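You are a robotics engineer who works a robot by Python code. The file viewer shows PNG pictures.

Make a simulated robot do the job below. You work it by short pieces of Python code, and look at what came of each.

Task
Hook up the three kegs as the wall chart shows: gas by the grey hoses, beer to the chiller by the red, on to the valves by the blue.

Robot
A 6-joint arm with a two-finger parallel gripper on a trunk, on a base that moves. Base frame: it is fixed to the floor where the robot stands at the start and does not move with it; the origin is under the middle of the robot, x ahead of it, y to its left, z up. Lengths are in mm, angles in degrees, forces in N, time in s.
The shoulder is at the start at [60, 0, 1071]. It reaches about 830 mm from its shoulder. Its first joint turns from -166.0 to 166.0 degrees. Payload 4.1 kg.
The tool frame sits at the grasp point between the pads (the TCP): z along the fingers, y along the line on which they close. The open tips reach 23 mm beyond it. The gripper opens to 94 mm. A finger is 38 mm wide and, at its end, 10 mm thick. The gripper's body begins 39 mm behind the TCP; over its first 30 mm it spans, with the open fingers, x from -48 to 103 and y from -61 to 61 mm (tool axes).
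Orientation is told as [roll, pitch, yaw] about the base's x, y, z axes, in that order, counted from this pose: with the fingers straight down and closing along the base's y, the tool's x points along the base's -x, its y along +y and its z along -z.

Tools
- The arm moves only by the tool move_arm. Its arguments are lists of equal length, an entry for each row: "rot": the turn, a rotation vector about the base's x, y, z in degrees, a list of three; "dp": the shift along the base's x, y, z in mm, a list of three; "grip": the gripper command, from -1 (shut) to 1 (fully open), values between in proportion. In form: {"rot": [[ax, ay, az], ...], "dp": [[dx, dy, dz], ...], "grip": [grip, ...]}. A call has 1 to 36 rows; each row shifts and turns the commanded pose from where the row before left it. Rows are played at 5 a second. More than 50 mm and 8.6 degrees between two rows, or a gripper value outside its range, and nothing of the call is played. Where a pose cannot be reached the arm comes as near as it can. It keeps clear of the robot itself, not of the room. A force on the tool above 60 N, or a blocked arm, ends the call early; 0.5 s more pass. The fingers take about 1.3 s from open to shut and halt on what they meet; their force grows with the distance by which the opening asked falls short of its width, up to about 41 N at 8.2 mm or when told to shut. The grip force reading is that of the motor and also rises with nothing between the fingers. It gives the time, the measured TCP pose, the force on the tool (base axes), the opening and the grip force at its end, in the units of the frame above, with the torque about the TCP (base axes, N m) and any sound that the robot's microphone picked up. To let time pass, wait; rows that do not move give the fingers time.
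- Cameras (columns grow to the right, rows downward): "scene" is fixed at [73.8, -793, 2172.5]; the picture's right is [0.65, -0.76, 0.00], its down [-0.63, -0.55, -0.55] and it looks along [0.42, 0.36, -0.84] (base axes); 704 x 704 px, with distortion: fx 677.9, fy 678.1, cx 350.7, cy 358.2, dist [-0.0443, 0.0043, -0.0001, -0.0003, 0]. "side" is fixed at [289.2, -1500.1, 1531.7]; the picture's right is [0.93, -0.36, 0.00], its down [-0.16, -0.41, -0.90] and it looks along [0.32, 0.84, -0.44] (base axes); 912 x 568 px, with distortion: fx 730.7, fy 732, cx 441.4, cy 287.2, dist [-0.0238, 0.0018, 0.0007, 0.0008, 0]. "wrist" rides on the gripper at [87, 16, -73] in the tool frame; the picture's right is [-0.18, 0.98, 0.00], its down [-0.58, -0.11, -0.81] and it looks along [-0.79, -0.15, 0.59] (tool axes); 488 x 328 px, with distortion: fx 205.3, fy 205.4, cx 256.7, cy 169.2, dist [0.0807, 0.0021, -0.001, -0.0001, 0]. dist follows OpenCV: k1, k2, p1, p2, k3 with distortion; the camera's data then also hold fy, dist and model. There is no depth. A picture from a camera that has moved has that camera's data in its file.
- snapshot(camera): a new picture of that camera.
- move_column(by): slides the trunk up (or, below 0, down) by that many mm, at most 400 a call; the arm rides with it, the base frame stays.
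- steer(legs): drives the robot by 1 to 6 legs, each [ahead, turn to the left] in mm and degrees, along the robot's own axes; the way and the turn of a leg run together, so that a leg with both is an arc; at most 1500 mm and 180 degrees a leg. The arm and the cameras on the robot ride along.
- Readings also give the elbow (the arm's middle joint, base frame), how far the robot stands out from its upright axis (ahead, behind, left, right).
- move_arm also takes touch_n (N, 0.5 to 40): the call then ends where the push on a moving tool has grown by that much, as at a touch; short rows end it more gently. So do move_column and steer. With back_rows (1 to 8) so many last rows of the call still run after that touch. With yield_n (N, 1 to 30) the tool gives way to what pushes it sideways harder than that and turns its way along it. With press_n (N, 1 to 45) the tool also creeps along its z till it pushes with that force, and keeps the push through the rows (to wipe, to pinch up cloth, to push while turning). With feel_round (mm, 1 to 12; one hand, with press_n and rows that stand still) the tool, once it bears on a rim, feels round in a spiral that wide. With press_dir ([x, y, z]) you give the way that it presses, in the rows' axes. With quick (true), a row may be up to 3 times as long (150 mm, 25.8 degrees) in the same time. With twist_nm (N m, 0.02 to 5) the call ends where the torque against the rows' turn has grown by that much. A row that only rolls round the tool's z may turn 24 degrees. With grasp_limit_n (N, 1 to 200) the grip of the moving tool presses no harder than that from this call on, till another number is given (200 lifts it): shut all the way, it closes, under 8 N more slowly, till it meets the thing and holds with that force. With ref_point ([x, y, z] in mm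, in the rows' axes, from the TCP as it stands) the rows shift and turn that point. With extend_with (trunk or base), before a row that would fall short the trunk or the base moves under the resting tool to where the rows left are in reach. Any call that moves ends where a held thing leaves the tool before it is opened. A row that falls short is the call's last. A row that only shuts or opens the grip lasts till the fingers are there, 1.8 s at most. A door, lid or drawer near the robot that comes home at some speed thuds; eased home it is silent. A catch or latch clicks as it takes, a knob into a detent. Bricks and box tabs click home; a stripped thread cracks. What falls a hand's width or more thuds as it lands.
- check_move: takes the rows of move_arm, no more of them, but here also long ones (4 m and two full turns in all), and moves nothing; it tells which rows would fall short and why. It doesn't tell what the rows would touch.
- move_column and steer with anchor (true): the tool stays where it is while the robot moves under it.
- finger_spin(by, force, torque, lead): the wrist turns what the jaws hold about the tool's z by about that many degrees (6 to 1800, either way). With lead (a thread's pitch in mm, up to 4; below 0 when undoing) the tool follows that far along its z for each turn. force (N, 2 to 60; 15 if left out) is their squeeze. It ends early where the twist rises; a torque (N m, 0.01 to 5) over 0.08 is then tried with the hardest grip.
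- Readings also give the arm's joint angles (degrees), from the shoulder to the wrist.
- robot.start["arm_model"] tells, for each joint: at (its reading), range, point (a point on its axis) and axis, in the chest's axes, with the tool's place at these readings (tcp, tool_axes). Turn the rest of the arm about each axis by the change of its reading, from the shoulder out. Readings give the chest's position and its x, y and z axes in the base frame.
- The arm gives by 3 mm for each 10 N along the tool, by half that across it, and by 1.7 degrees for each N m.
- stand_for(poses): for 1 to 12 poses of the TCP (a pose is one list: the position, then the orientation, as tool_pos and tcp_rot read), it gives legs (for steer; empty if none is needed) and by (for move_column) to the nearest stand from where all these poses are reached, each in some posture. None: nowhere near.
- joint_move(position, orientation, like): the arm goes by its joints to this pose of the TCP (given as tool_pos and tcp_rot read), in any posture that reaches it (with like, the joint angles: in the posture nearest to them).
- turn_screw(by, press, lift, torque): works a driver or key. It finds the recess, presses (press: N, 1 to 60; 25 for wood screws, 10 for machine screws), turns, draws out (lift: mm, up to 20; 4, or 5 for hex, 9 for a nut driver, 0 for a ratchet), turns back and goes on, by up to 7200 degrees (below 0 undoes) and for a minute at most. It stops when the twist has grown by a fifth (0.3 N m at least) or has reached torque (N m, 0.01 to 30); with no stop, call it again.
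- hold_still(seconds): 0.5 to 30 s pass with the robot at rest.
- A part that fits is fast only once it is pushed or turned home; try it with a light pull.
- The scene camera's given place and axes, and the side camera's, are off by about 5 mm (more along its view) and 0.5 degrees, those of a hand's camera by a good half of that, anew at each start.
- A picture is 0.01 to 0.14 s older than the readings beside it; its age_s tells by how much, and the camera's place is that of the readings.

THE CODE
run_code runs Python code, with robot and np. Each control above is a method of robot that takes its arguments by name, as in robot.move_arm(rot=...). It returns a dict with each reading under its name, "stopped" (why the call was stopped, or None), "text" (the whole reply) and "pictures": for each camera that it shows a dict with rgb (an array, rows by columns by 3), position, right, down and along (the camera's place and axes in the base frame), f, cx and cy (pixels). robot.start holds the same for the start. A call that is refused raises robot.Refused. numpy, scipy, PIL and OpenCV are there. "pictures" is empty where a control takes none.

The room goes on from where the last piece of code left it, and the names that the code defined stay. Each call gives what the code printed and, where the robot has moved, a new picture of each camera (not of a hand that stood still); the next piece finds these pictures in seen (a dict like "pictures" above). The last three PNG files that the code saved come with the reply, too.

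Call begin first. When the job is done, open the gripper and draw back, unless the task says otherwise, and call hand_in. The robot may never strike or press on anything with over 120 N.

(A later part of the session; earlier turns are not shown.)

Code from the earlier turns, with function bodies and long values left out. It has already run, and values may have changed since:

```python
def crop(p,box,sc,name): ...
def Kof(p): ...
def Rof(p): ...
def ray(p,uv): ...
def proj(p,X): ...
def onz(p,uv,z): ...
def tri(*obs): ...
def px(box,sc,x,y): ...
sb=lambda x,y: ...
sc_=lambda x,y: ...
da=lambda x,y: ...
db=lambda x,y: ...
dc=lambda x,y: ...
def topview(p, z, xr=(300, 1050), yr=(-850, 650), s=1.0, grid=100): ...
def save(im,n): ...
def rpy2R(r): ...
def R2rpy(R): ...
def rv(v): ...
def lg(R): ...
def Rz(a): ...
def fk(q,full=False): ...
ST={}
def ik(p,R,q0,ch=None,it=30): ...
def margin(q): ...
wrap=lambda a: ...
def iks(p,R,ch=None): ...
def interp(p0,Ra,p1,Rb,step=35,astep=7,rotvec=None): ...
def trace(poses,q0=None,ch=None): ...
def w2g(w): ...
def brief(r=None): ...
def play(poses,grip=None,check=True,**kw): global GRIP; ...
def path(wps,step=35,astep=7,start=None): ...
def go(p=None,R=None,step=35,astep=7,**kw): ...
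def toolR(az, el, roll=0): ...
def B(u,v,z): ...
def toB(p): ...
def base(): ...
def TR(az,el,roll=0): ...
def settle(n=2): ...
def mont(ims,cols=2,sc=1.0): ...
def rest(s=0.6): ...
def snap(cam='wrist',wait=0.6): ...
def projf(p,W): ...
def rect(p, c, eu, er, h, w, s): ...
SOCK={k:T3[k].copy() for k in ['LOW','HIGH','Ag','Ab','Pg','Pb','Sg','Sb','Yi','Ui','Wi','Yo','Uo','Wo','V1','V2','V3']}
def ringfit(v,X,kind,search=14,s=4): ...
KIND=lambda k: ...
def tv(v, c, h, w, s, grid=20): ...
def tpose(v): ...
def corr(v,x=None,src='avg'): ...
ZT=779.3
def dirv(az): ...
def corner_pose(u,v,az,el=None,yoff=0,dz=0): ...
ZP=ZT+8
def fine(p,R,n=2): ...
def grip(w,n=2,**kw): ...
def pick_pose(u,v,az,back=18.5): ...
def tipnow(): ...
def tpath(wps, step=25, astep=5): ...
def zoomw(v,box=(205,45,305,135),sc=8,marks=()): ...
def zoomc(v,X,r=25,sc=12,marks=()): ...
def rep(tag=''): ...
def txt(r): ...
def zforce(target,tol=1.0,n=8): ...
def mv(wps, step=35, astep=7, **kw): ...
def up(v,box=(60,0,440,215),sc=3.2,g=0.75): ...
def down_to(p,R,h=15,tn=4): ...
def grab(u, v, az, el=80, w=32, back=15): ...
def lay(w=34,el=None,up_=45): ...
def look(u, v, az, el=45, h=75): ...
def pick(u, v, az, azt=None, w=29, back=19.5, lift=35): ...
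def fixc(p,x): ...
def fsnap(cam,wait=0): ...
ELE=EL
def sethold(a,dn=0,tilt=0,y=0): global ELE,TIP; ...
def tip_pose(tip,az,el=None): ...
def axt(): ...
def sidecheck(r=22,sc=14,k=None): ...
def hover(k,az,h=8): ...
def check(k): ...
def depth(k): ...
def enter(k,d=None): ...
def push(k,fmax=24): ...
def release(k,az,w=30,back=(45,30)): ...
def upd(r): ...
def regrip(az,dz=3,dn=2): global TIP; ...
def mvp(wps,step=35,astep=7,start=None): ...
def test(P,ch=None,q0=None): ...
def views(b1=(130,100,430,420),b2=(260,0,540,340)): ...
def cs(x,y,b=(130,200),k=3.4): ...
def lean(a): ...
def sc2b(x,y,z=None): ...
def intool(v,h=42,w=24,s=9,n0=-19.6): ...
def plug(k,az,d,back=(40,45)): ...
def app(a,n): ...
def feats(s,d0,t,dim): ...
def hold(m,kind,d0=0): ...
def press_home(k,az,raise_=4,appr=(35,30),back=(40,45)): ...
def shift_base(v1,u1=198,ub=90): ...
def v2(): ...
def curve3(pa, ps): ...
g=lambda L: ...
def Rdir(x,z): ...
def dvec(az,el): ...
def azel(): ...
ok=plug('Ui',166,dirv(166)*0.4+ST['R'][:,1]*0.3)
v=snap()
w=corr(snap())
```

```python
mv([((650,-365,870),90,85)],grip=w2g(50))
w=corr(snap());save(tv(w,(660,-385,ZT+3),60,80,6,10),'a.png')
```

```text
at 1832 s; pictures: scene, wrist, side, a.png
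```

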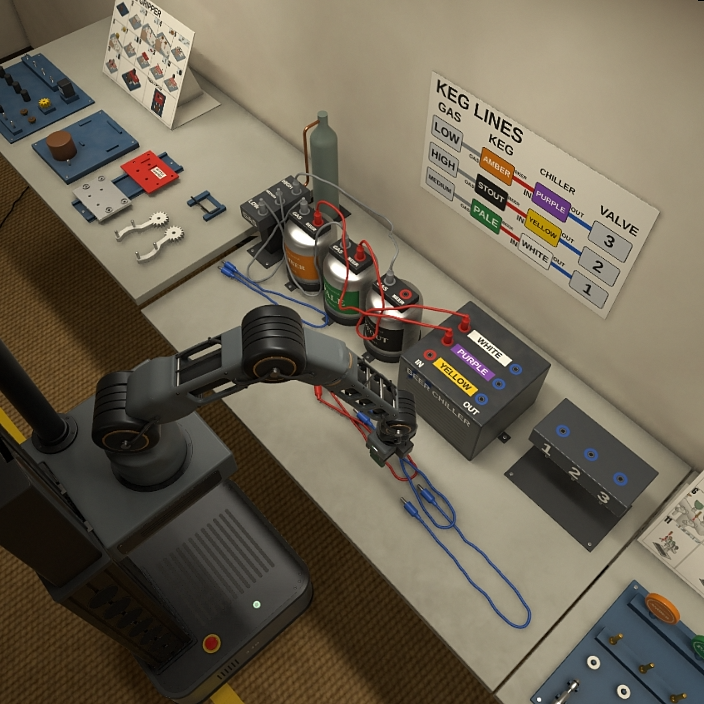

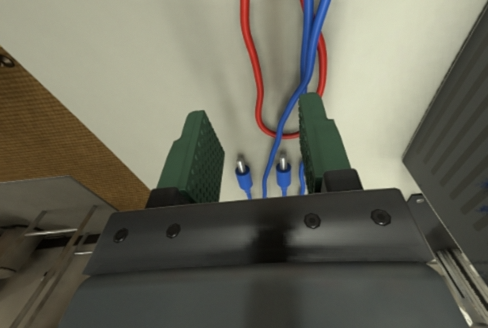

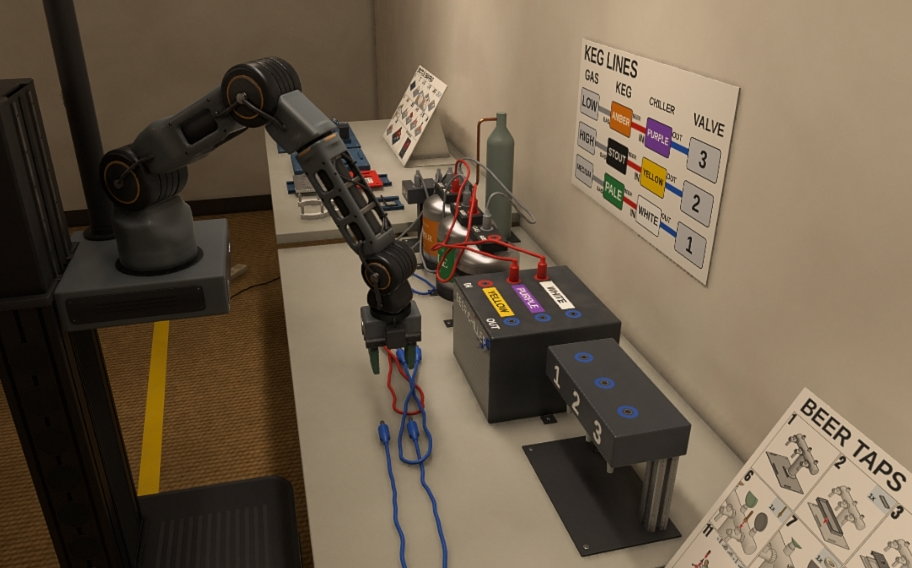

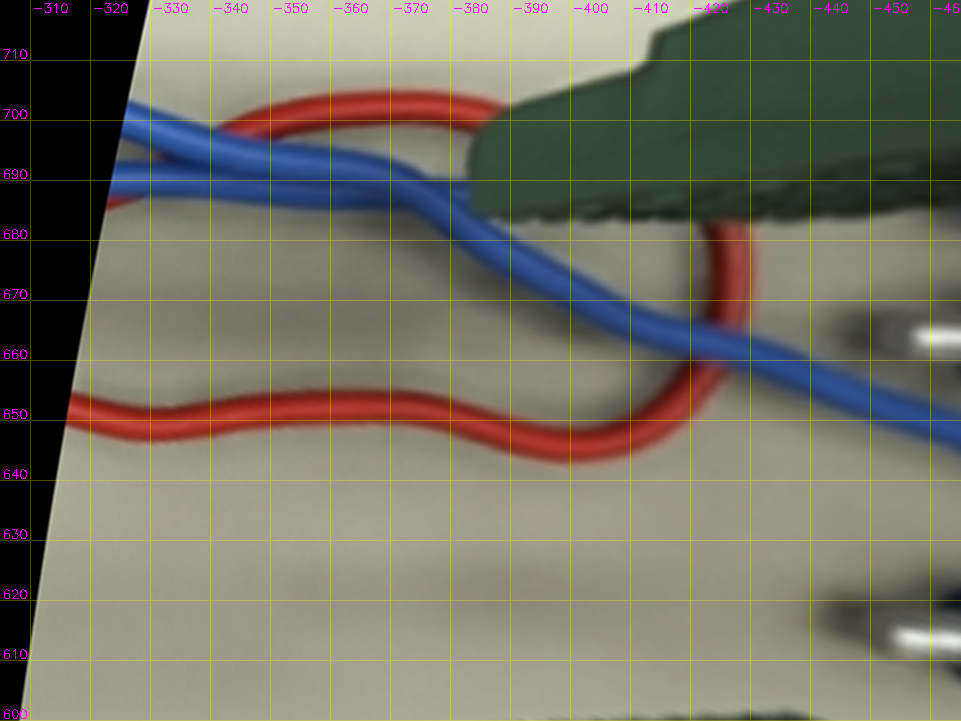

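```python
grab(650.5,-372,93,el=90,w=16,back=19)
t=toB(ST['p'])
mv([(t+[0,0,1],93,90),(t+[-45,10,1],85,90),(t+[-95,30,1],78,90)],step=6,touch_n=5);brief();grip(22,3);go(ST['p']+[0,0,50],step=15)
mv([((640,-120,900),70,75)],grip=1)
w=corr(snap());save(tv(w,(660,-150,ZP),70,90,5.5,10),'a.png');views((240,300,520,600),(280,250,560,520))
```

```text
t 1837.3 p [ 598.6 -449.8  803.1] rpy [0.1, 0.0, -94.2] F [-0.6 -1.1  0. ] w 5.0 41.7 q [34.8 61.7 91.7  0.2 26.6 52. ] stop: None
t 1841.9 p [ 509.9 -408.7  803.9] rpy [0.2, 0.3, -108.7] F [0.  0.  0.3] w 5.0 41.0 q [ 39.3  54.3 113.2   1.6  12.5  60.8] stop: None
at 1847 s; pictures: scene, wrist, side, a.png, b.png, c.png
```

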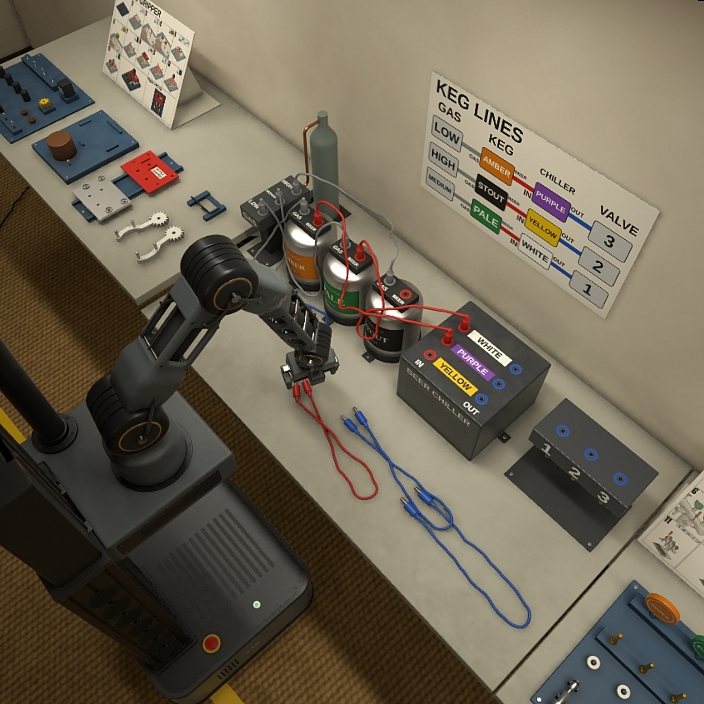

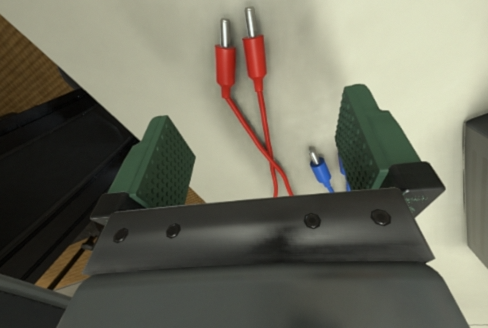

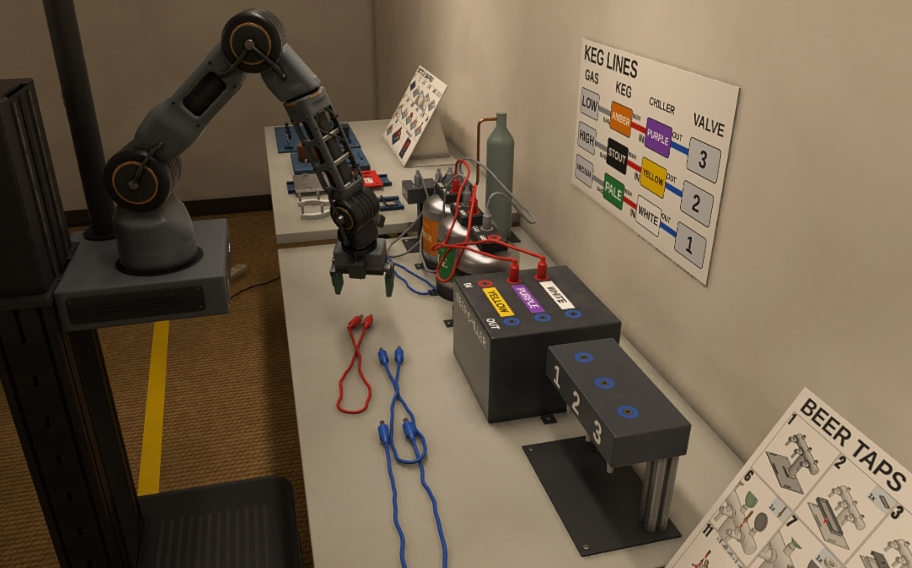

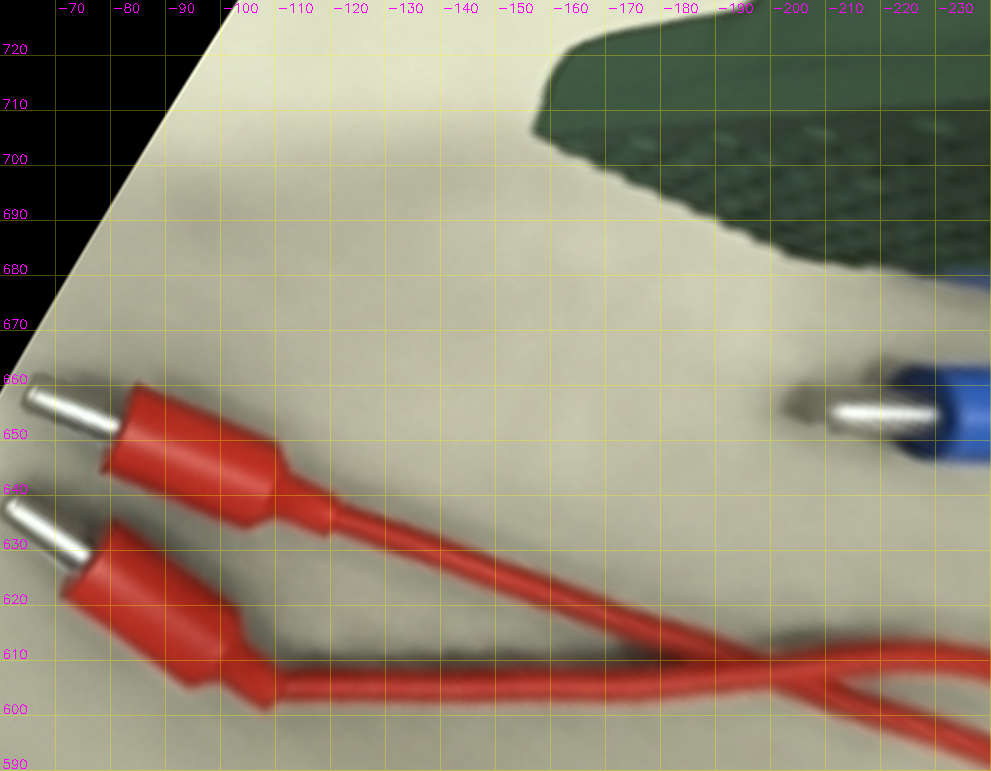

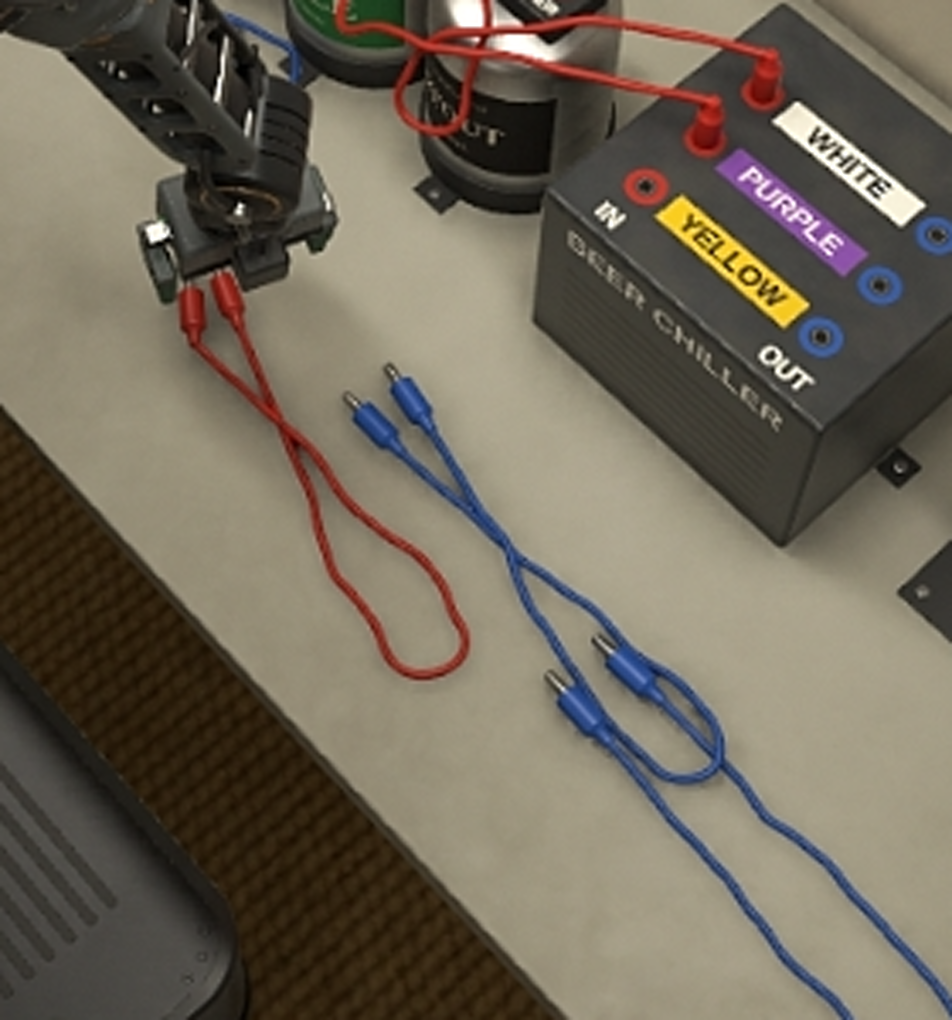

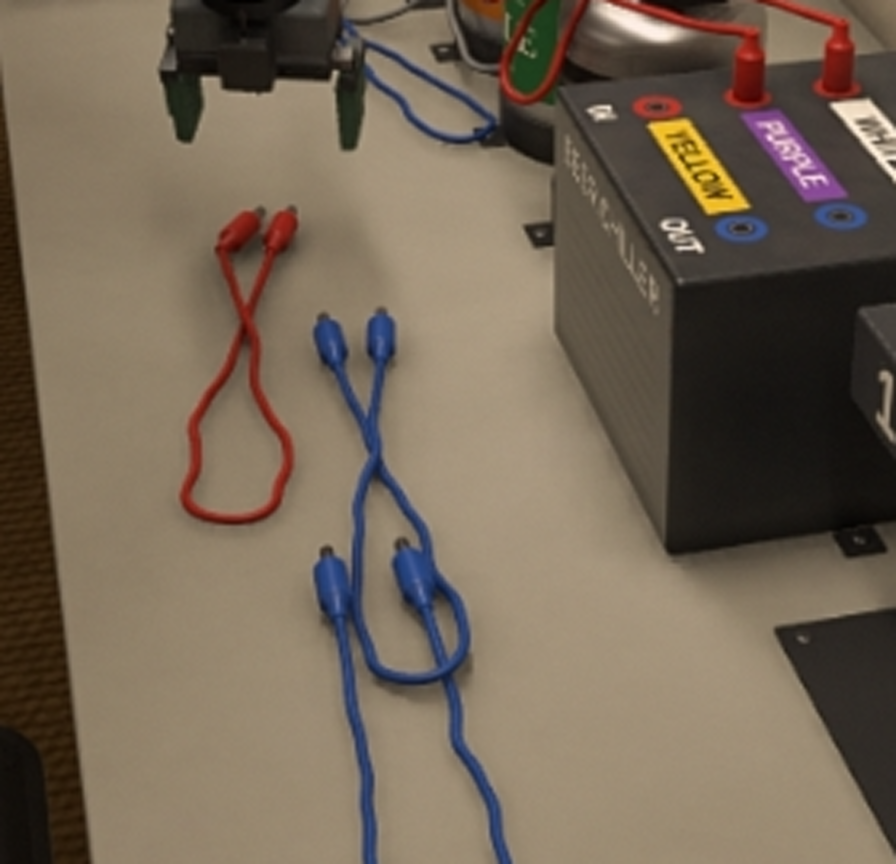

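```python
w=look(618,-90,56,h=60)
```

```text
at 1849 s; pictures: scene, wrist, side, a.png
```

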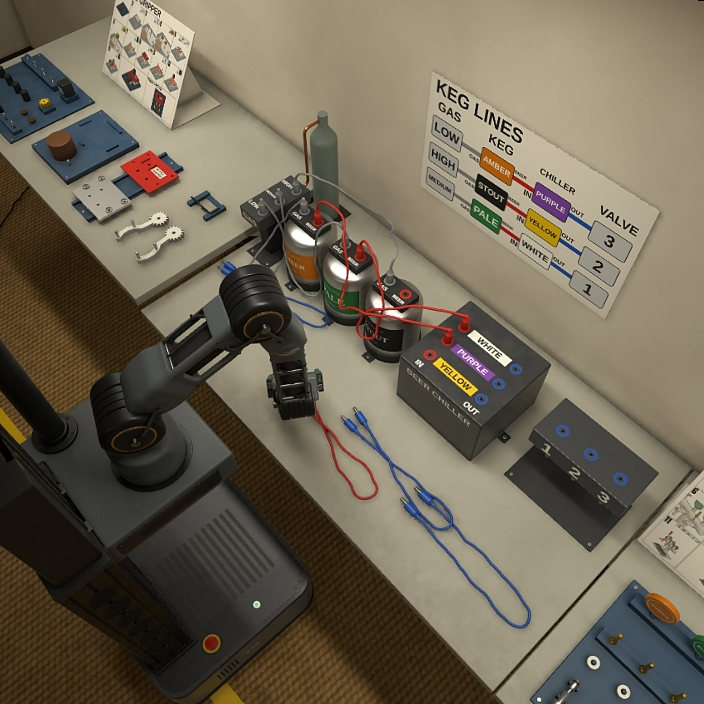

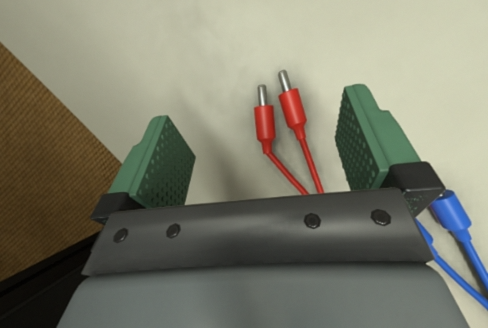

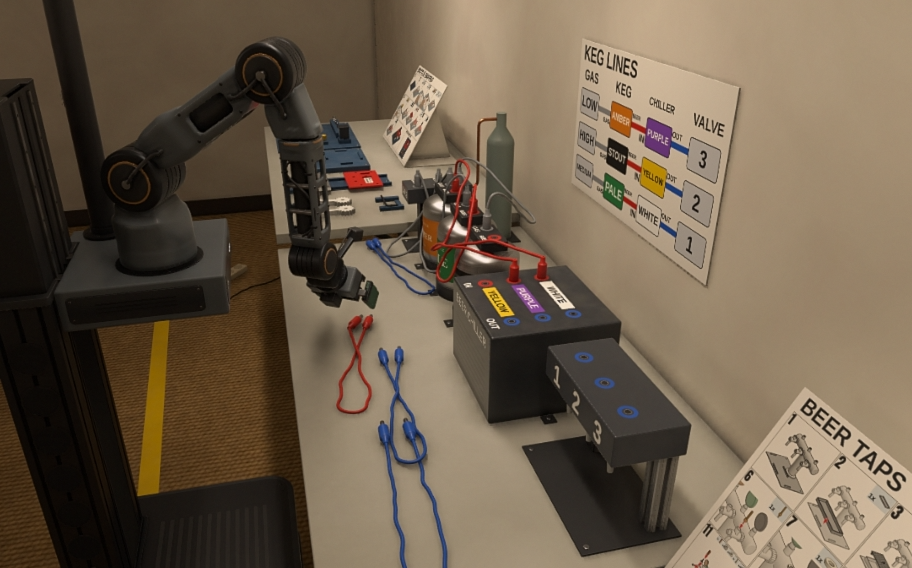

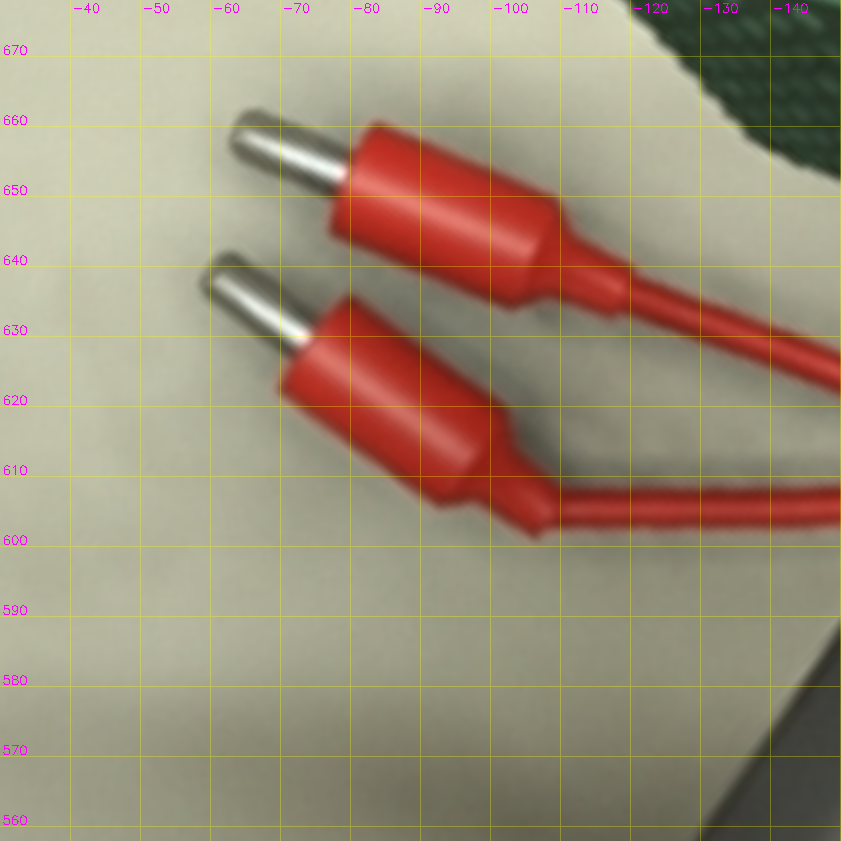

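```python
c=pick(628.8,-74.4,54,w=23.5,back=20)
```

```text
STOP stopped in row 8: the force on the tool changed by as much as was asked; the commanded pose now lies on the row's line, as far along as the tool got
touch at dz 8.2
z 815.6 F [0.1 0.4 0.1]
Traceback (most recent call last):
  File "code147", line 2, in <module>
    c=pick(628.8,-74.4,54,w=23.5,back=20)
  File "code31", line 11, in pick
    if z>p[2]+3: save(intool(a),'a.png');raise RuntimeError('held up')
                                         ^^^^^^^^^^^^^^^^^^^^^^^^^^^^^
RuntimeError: held up
at 1856 s; pictures: scene, wrist, side, a.png
```

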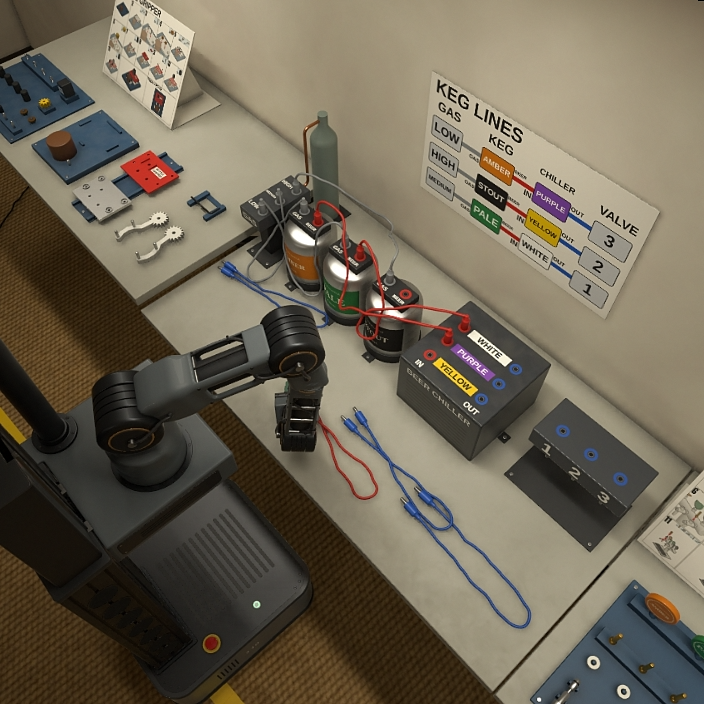

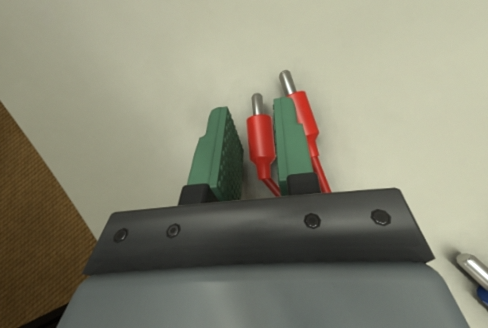

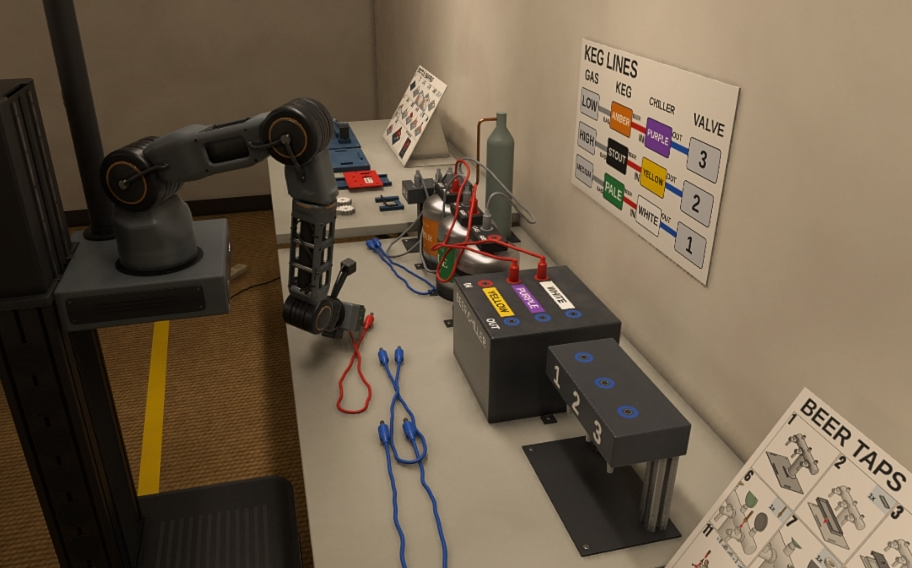

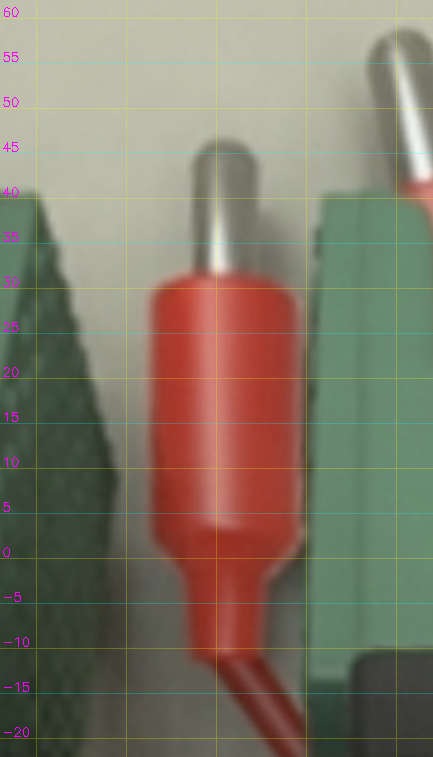

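```python
grip(40,3);go(ST['p']-[0,0,3],step=2,touch_n=3.5);grip(80,5);brief()
w=look(618,-90,56,h=60)
```

```text
t 1859.1 p [ 593.9 -175.1  812.6] rpy [-0.1, 62.4, -133.1] F [0.1 0.9 0.2] w 79.5 0.0 q [ 25.8  67.6 121.  104.3  64.1  -9.5] stop: None
at 1861 s; pictures: scene, wrist, side, a.png
```

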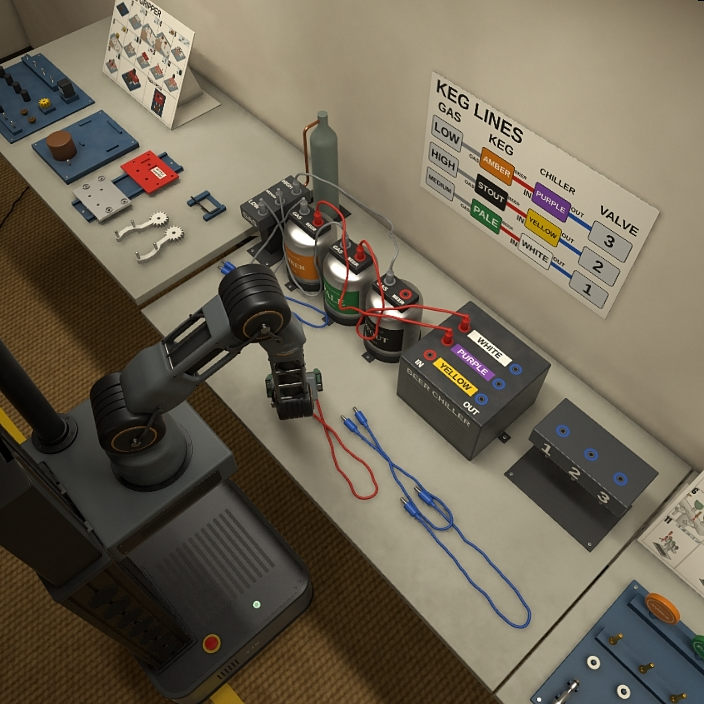

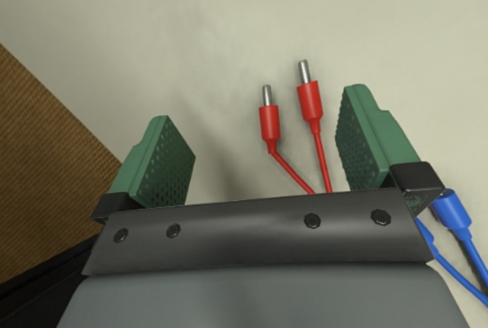

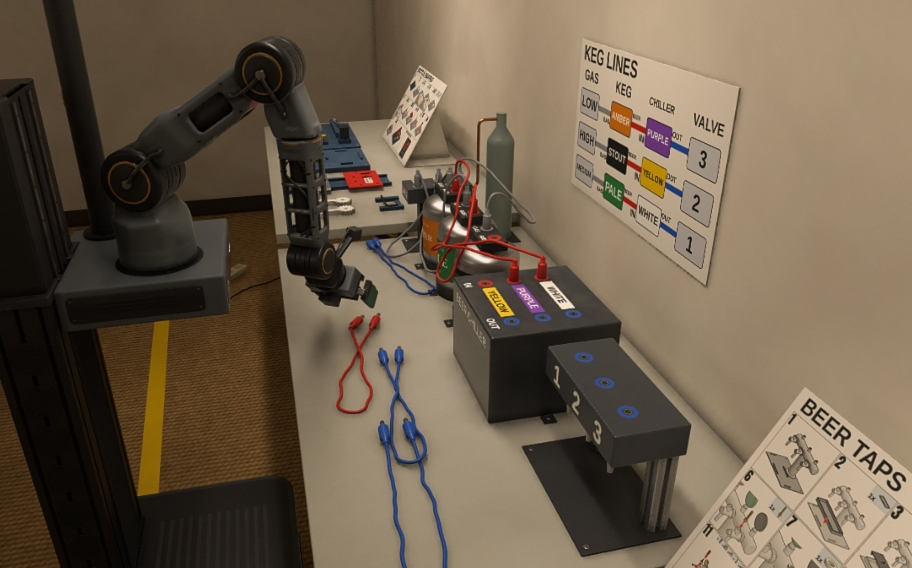

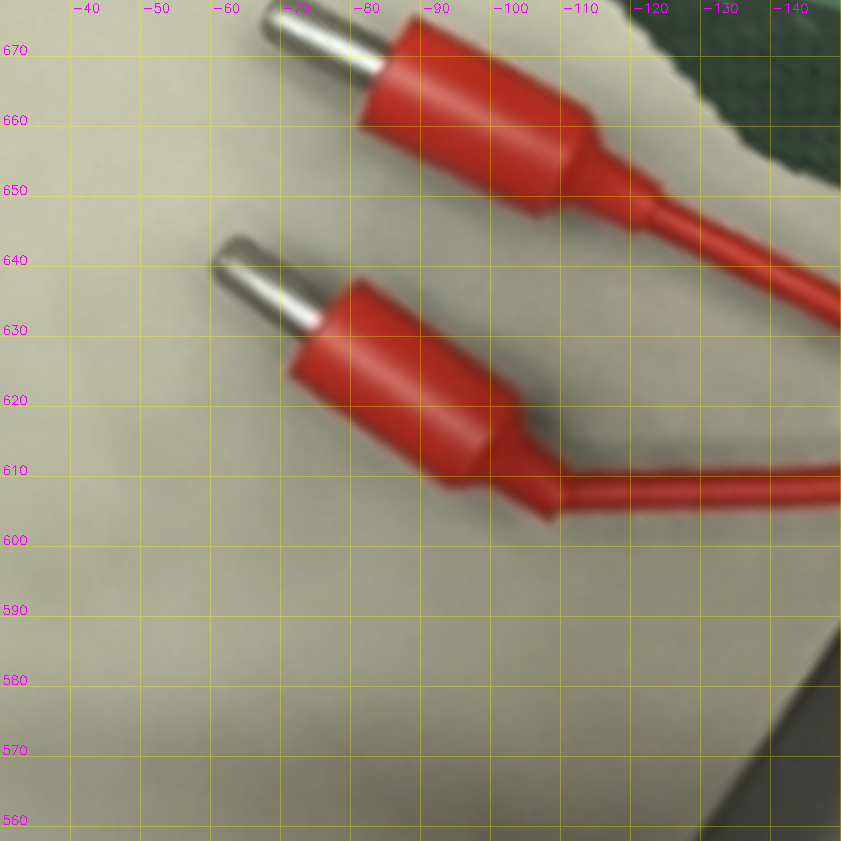

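```python
c=pick(631.2,-76,54,w=25,back=20)
```

```text
STOP stopped in row 9: the force on the tool changed by as much as was asked; the commanded pose now lies on the row's line, as far along as the tool got
touch at dz 0.8
z 808.6 F [ 0.5 -0.6  0.9]
t 1869.4 p [ 596.8 -176.8  808.6] rpy [0.6, 62.1, -132.8] F [-0.5  0.2  0.1] w 16.6 40.9 q [ 25.7  68.6 120.  105.   64.   -9.8] stop: None
t 1871.4 p [ 596.9 -176.2  843.1] rpy [0.7, 62.1, -132.8] F [-0.7 -0.4 -0.5] w 16.6 40.9 q [ 25.7  61.8 124.8 104.   63.5  -7.6] stop: None
at 1872 s; pictures: scene, wrist, side, a.png
```

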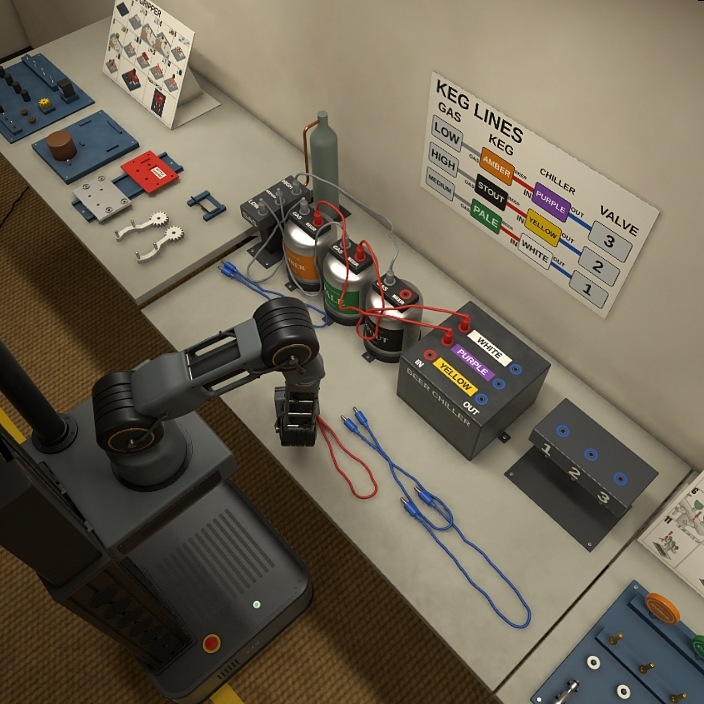

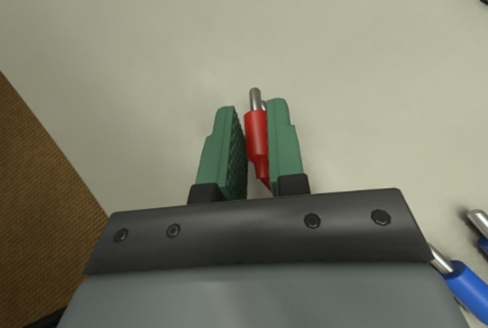

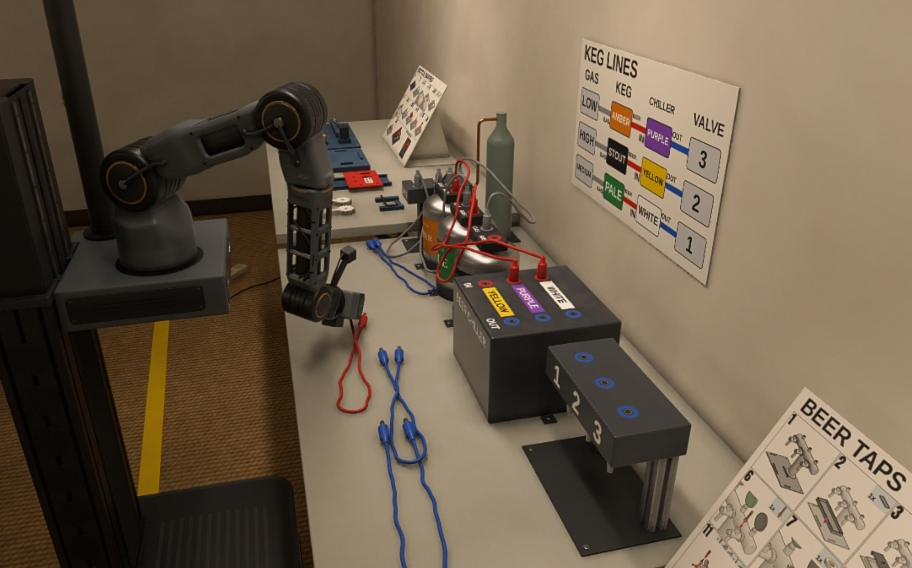

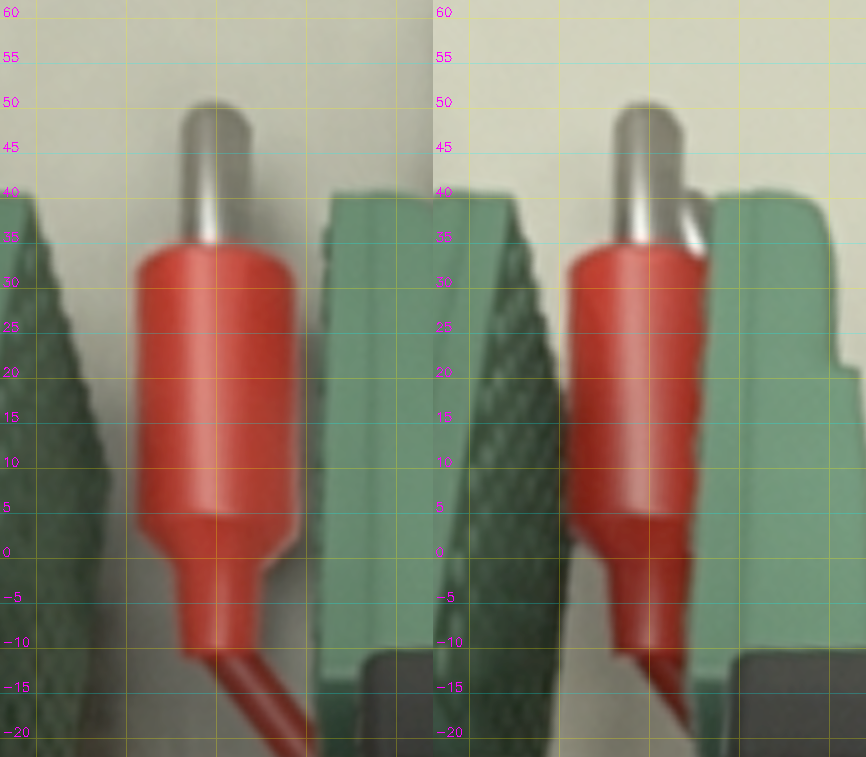

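```python
hold([50.7,35.1,4.7,-10.8],'r')
P=tpath([((650,-80,920),85,45),((700,-110,1050),135,80),((800,-140,1090),172,110),((904,-151,1070),176,90+ELE)],step=15,astep=4)
test(P)
play(P,touch_n=5);d=hover('Sb',176);views((240,220,540,520),(300,120,600,450))
```

```text
s,d0,tilt [ 2.9 -0.   0.1] tip a,dn 50.1 0.0 res [ 0.3 -0.6  0.6 -0.3 -0. ]
err 0.0 marg [138.5  59.6  22.8  65.3  47.5 129.2] jump 6.0 end [ 4.4 37.7 75.2  0.4 39.  -0.7]
tip [ 903.4 -151.7  989.9] ring [ 905.6 -152.1  980. ] fit 0.93 0.04 [13.7  7.9] ring-tip [ 2.2 -0.5 -9.9] F [-0.1 -0.4  1.2]
at 1899 s; pictures: scene, wrist, side, a.png, b.png, c.png
```

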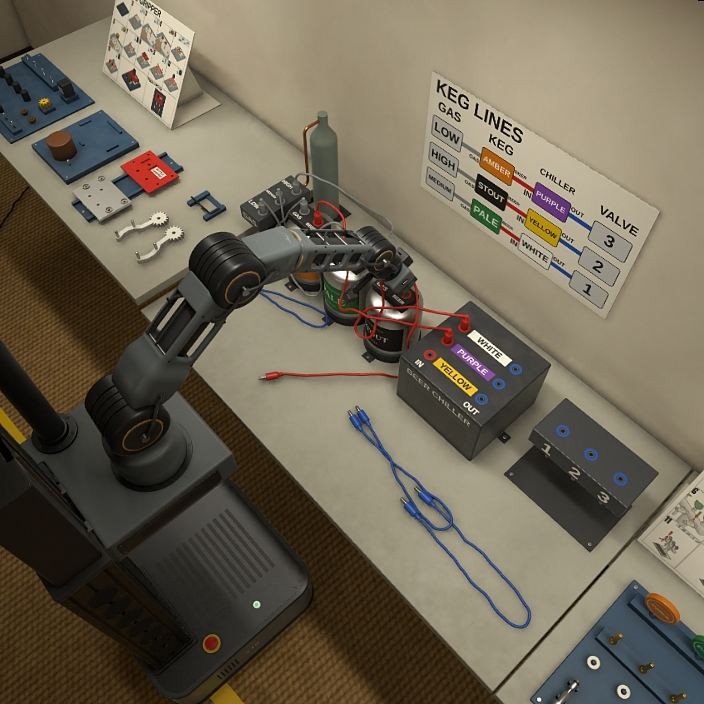

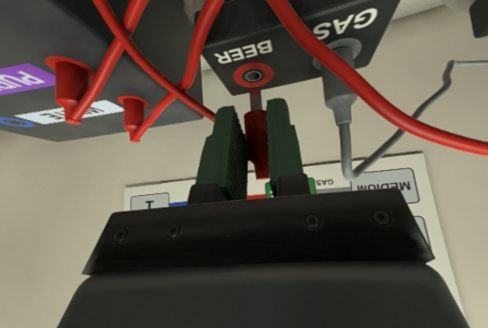

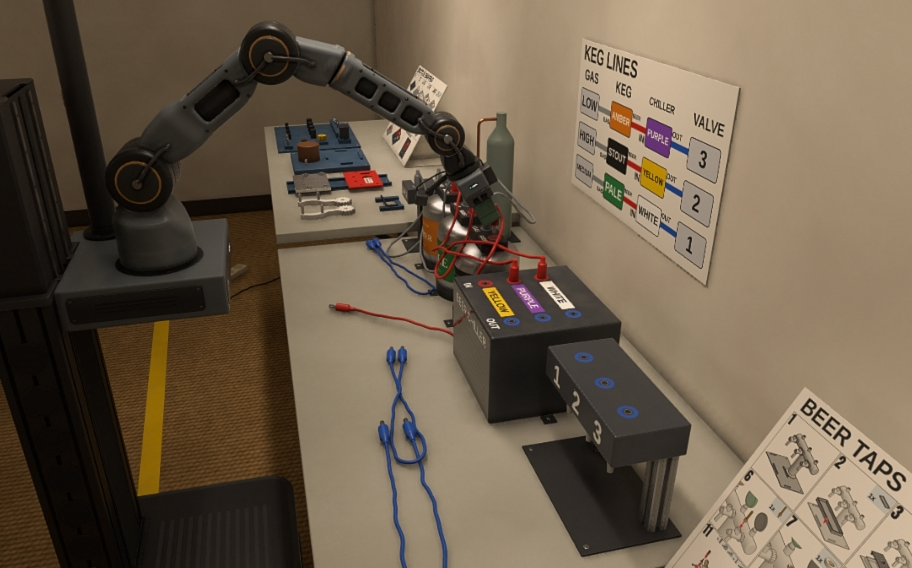

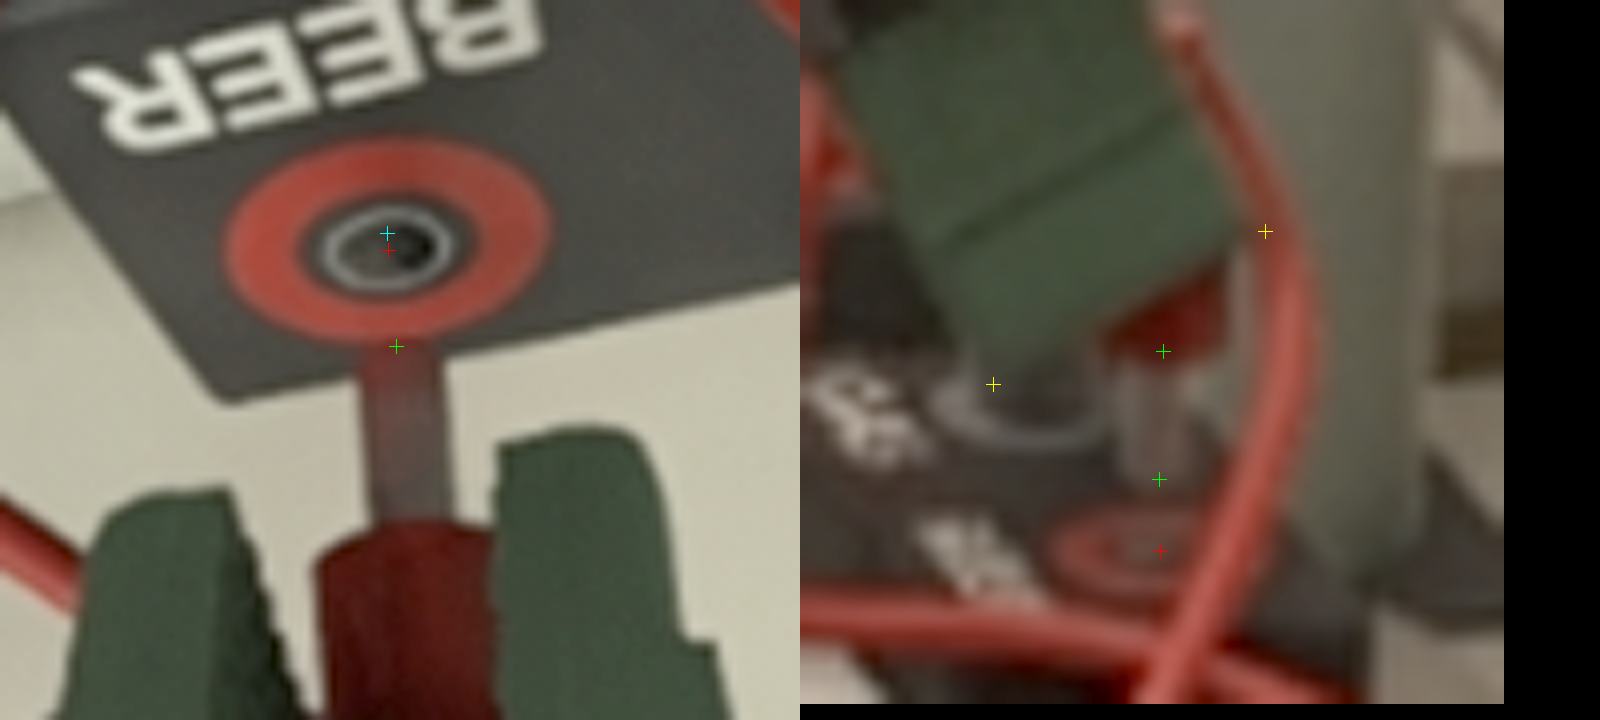

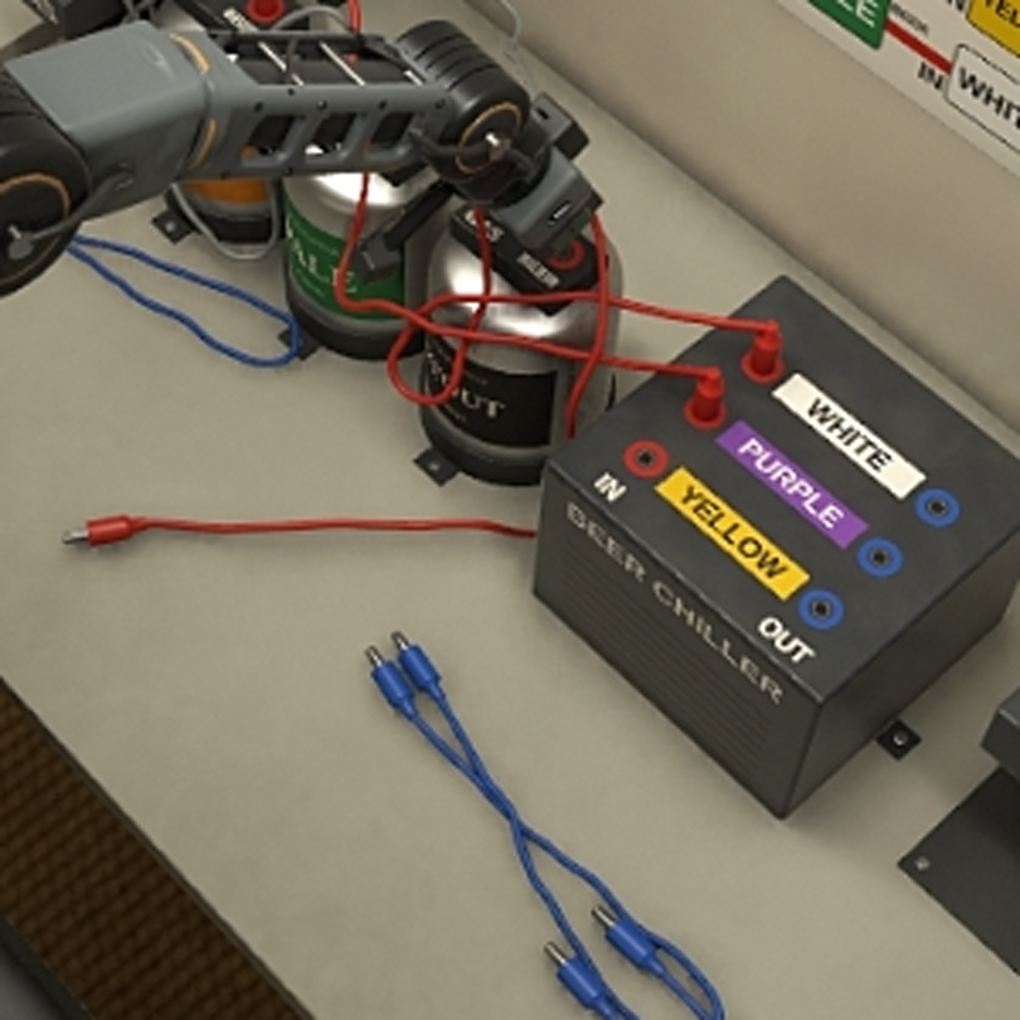

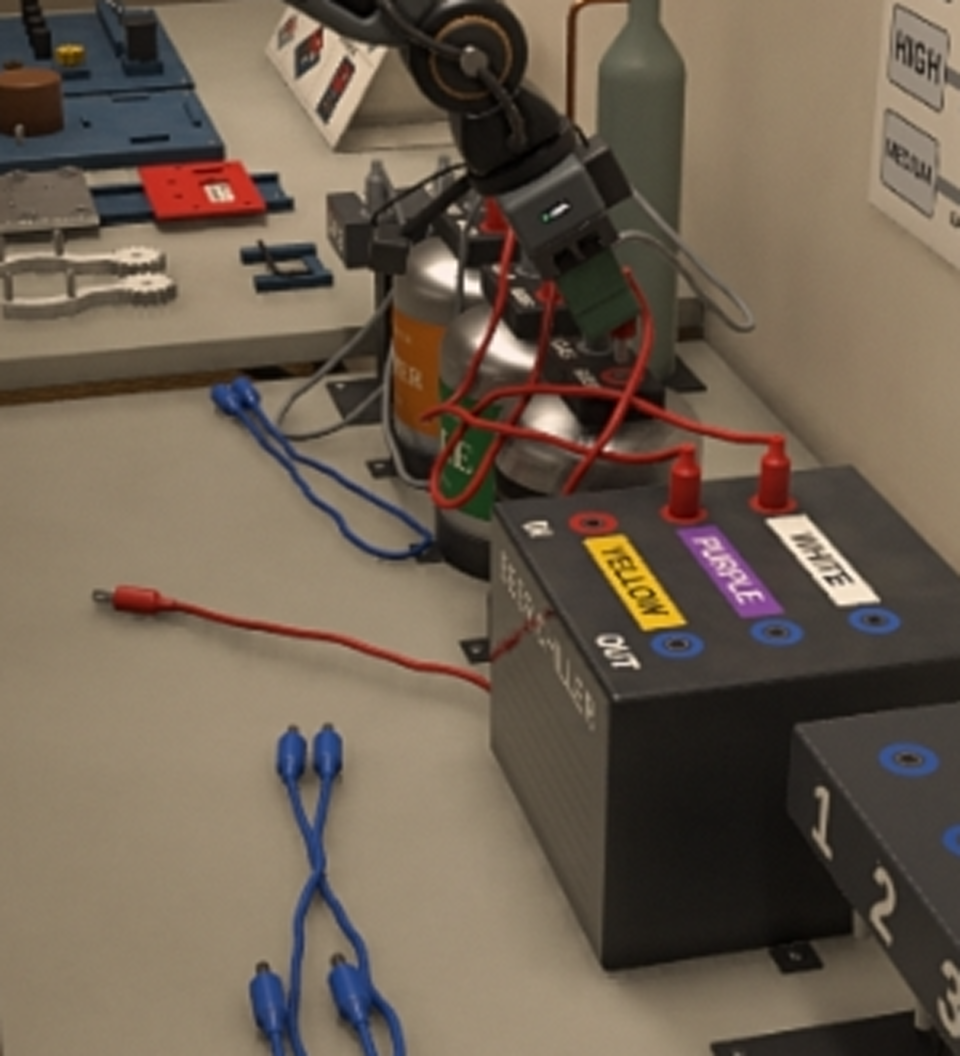

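```python
ok=plug('Sb',176,-dirv(176)*1.8-ST['R'][:,1]*0.5);print(ok)
```

```text
entered 6.4 tip [ 904.9 -152.3  973.6] F [-0.8  1.1  2.9] T [0.03, 0.03, 0.01] w 16.6  {}
  d 6.9 F [-0.   0.4  4.2]   d 10.6 F [-1.1  1.2  4.1]   d 12.3 F [-1.3 -0.1  4.5]   d 12.2 F [-2.7 -1.1  6.4]   d 13.1 F [-4.6 -0.2  8.9]   d 13.3 F [-1.   1.1  9.6]   d 13.6 F [-1.2  0.2 11.4]   d 14.1 F [-1.5  0.5 12.7]   d 15.4 F [-2.   1.1 13.1] [heard snap ]   d 18.5 F [-1.   0.2 10.1] snap
pushed 18.6 heard True tip [ 905.2 -152.5  961.4] F [-3.3  1.5 15.2] T [-0.01, -0.1, 0.01] w 16.6  {}
pull 18.5 tip [ 906.  -152.4  961.5] F [-2.3 -0.2 -5.5] T [0.0, 0.17, -0.03] w 16.6  {}
clear tip [ 865.2 -150.  1006.2] F [-0.3 -0.2  0.7] T [0.03, 0.0, -0.02] w 30.2  {}
True
at 1921 s; pictures: scene, wrist, side, b.png
```

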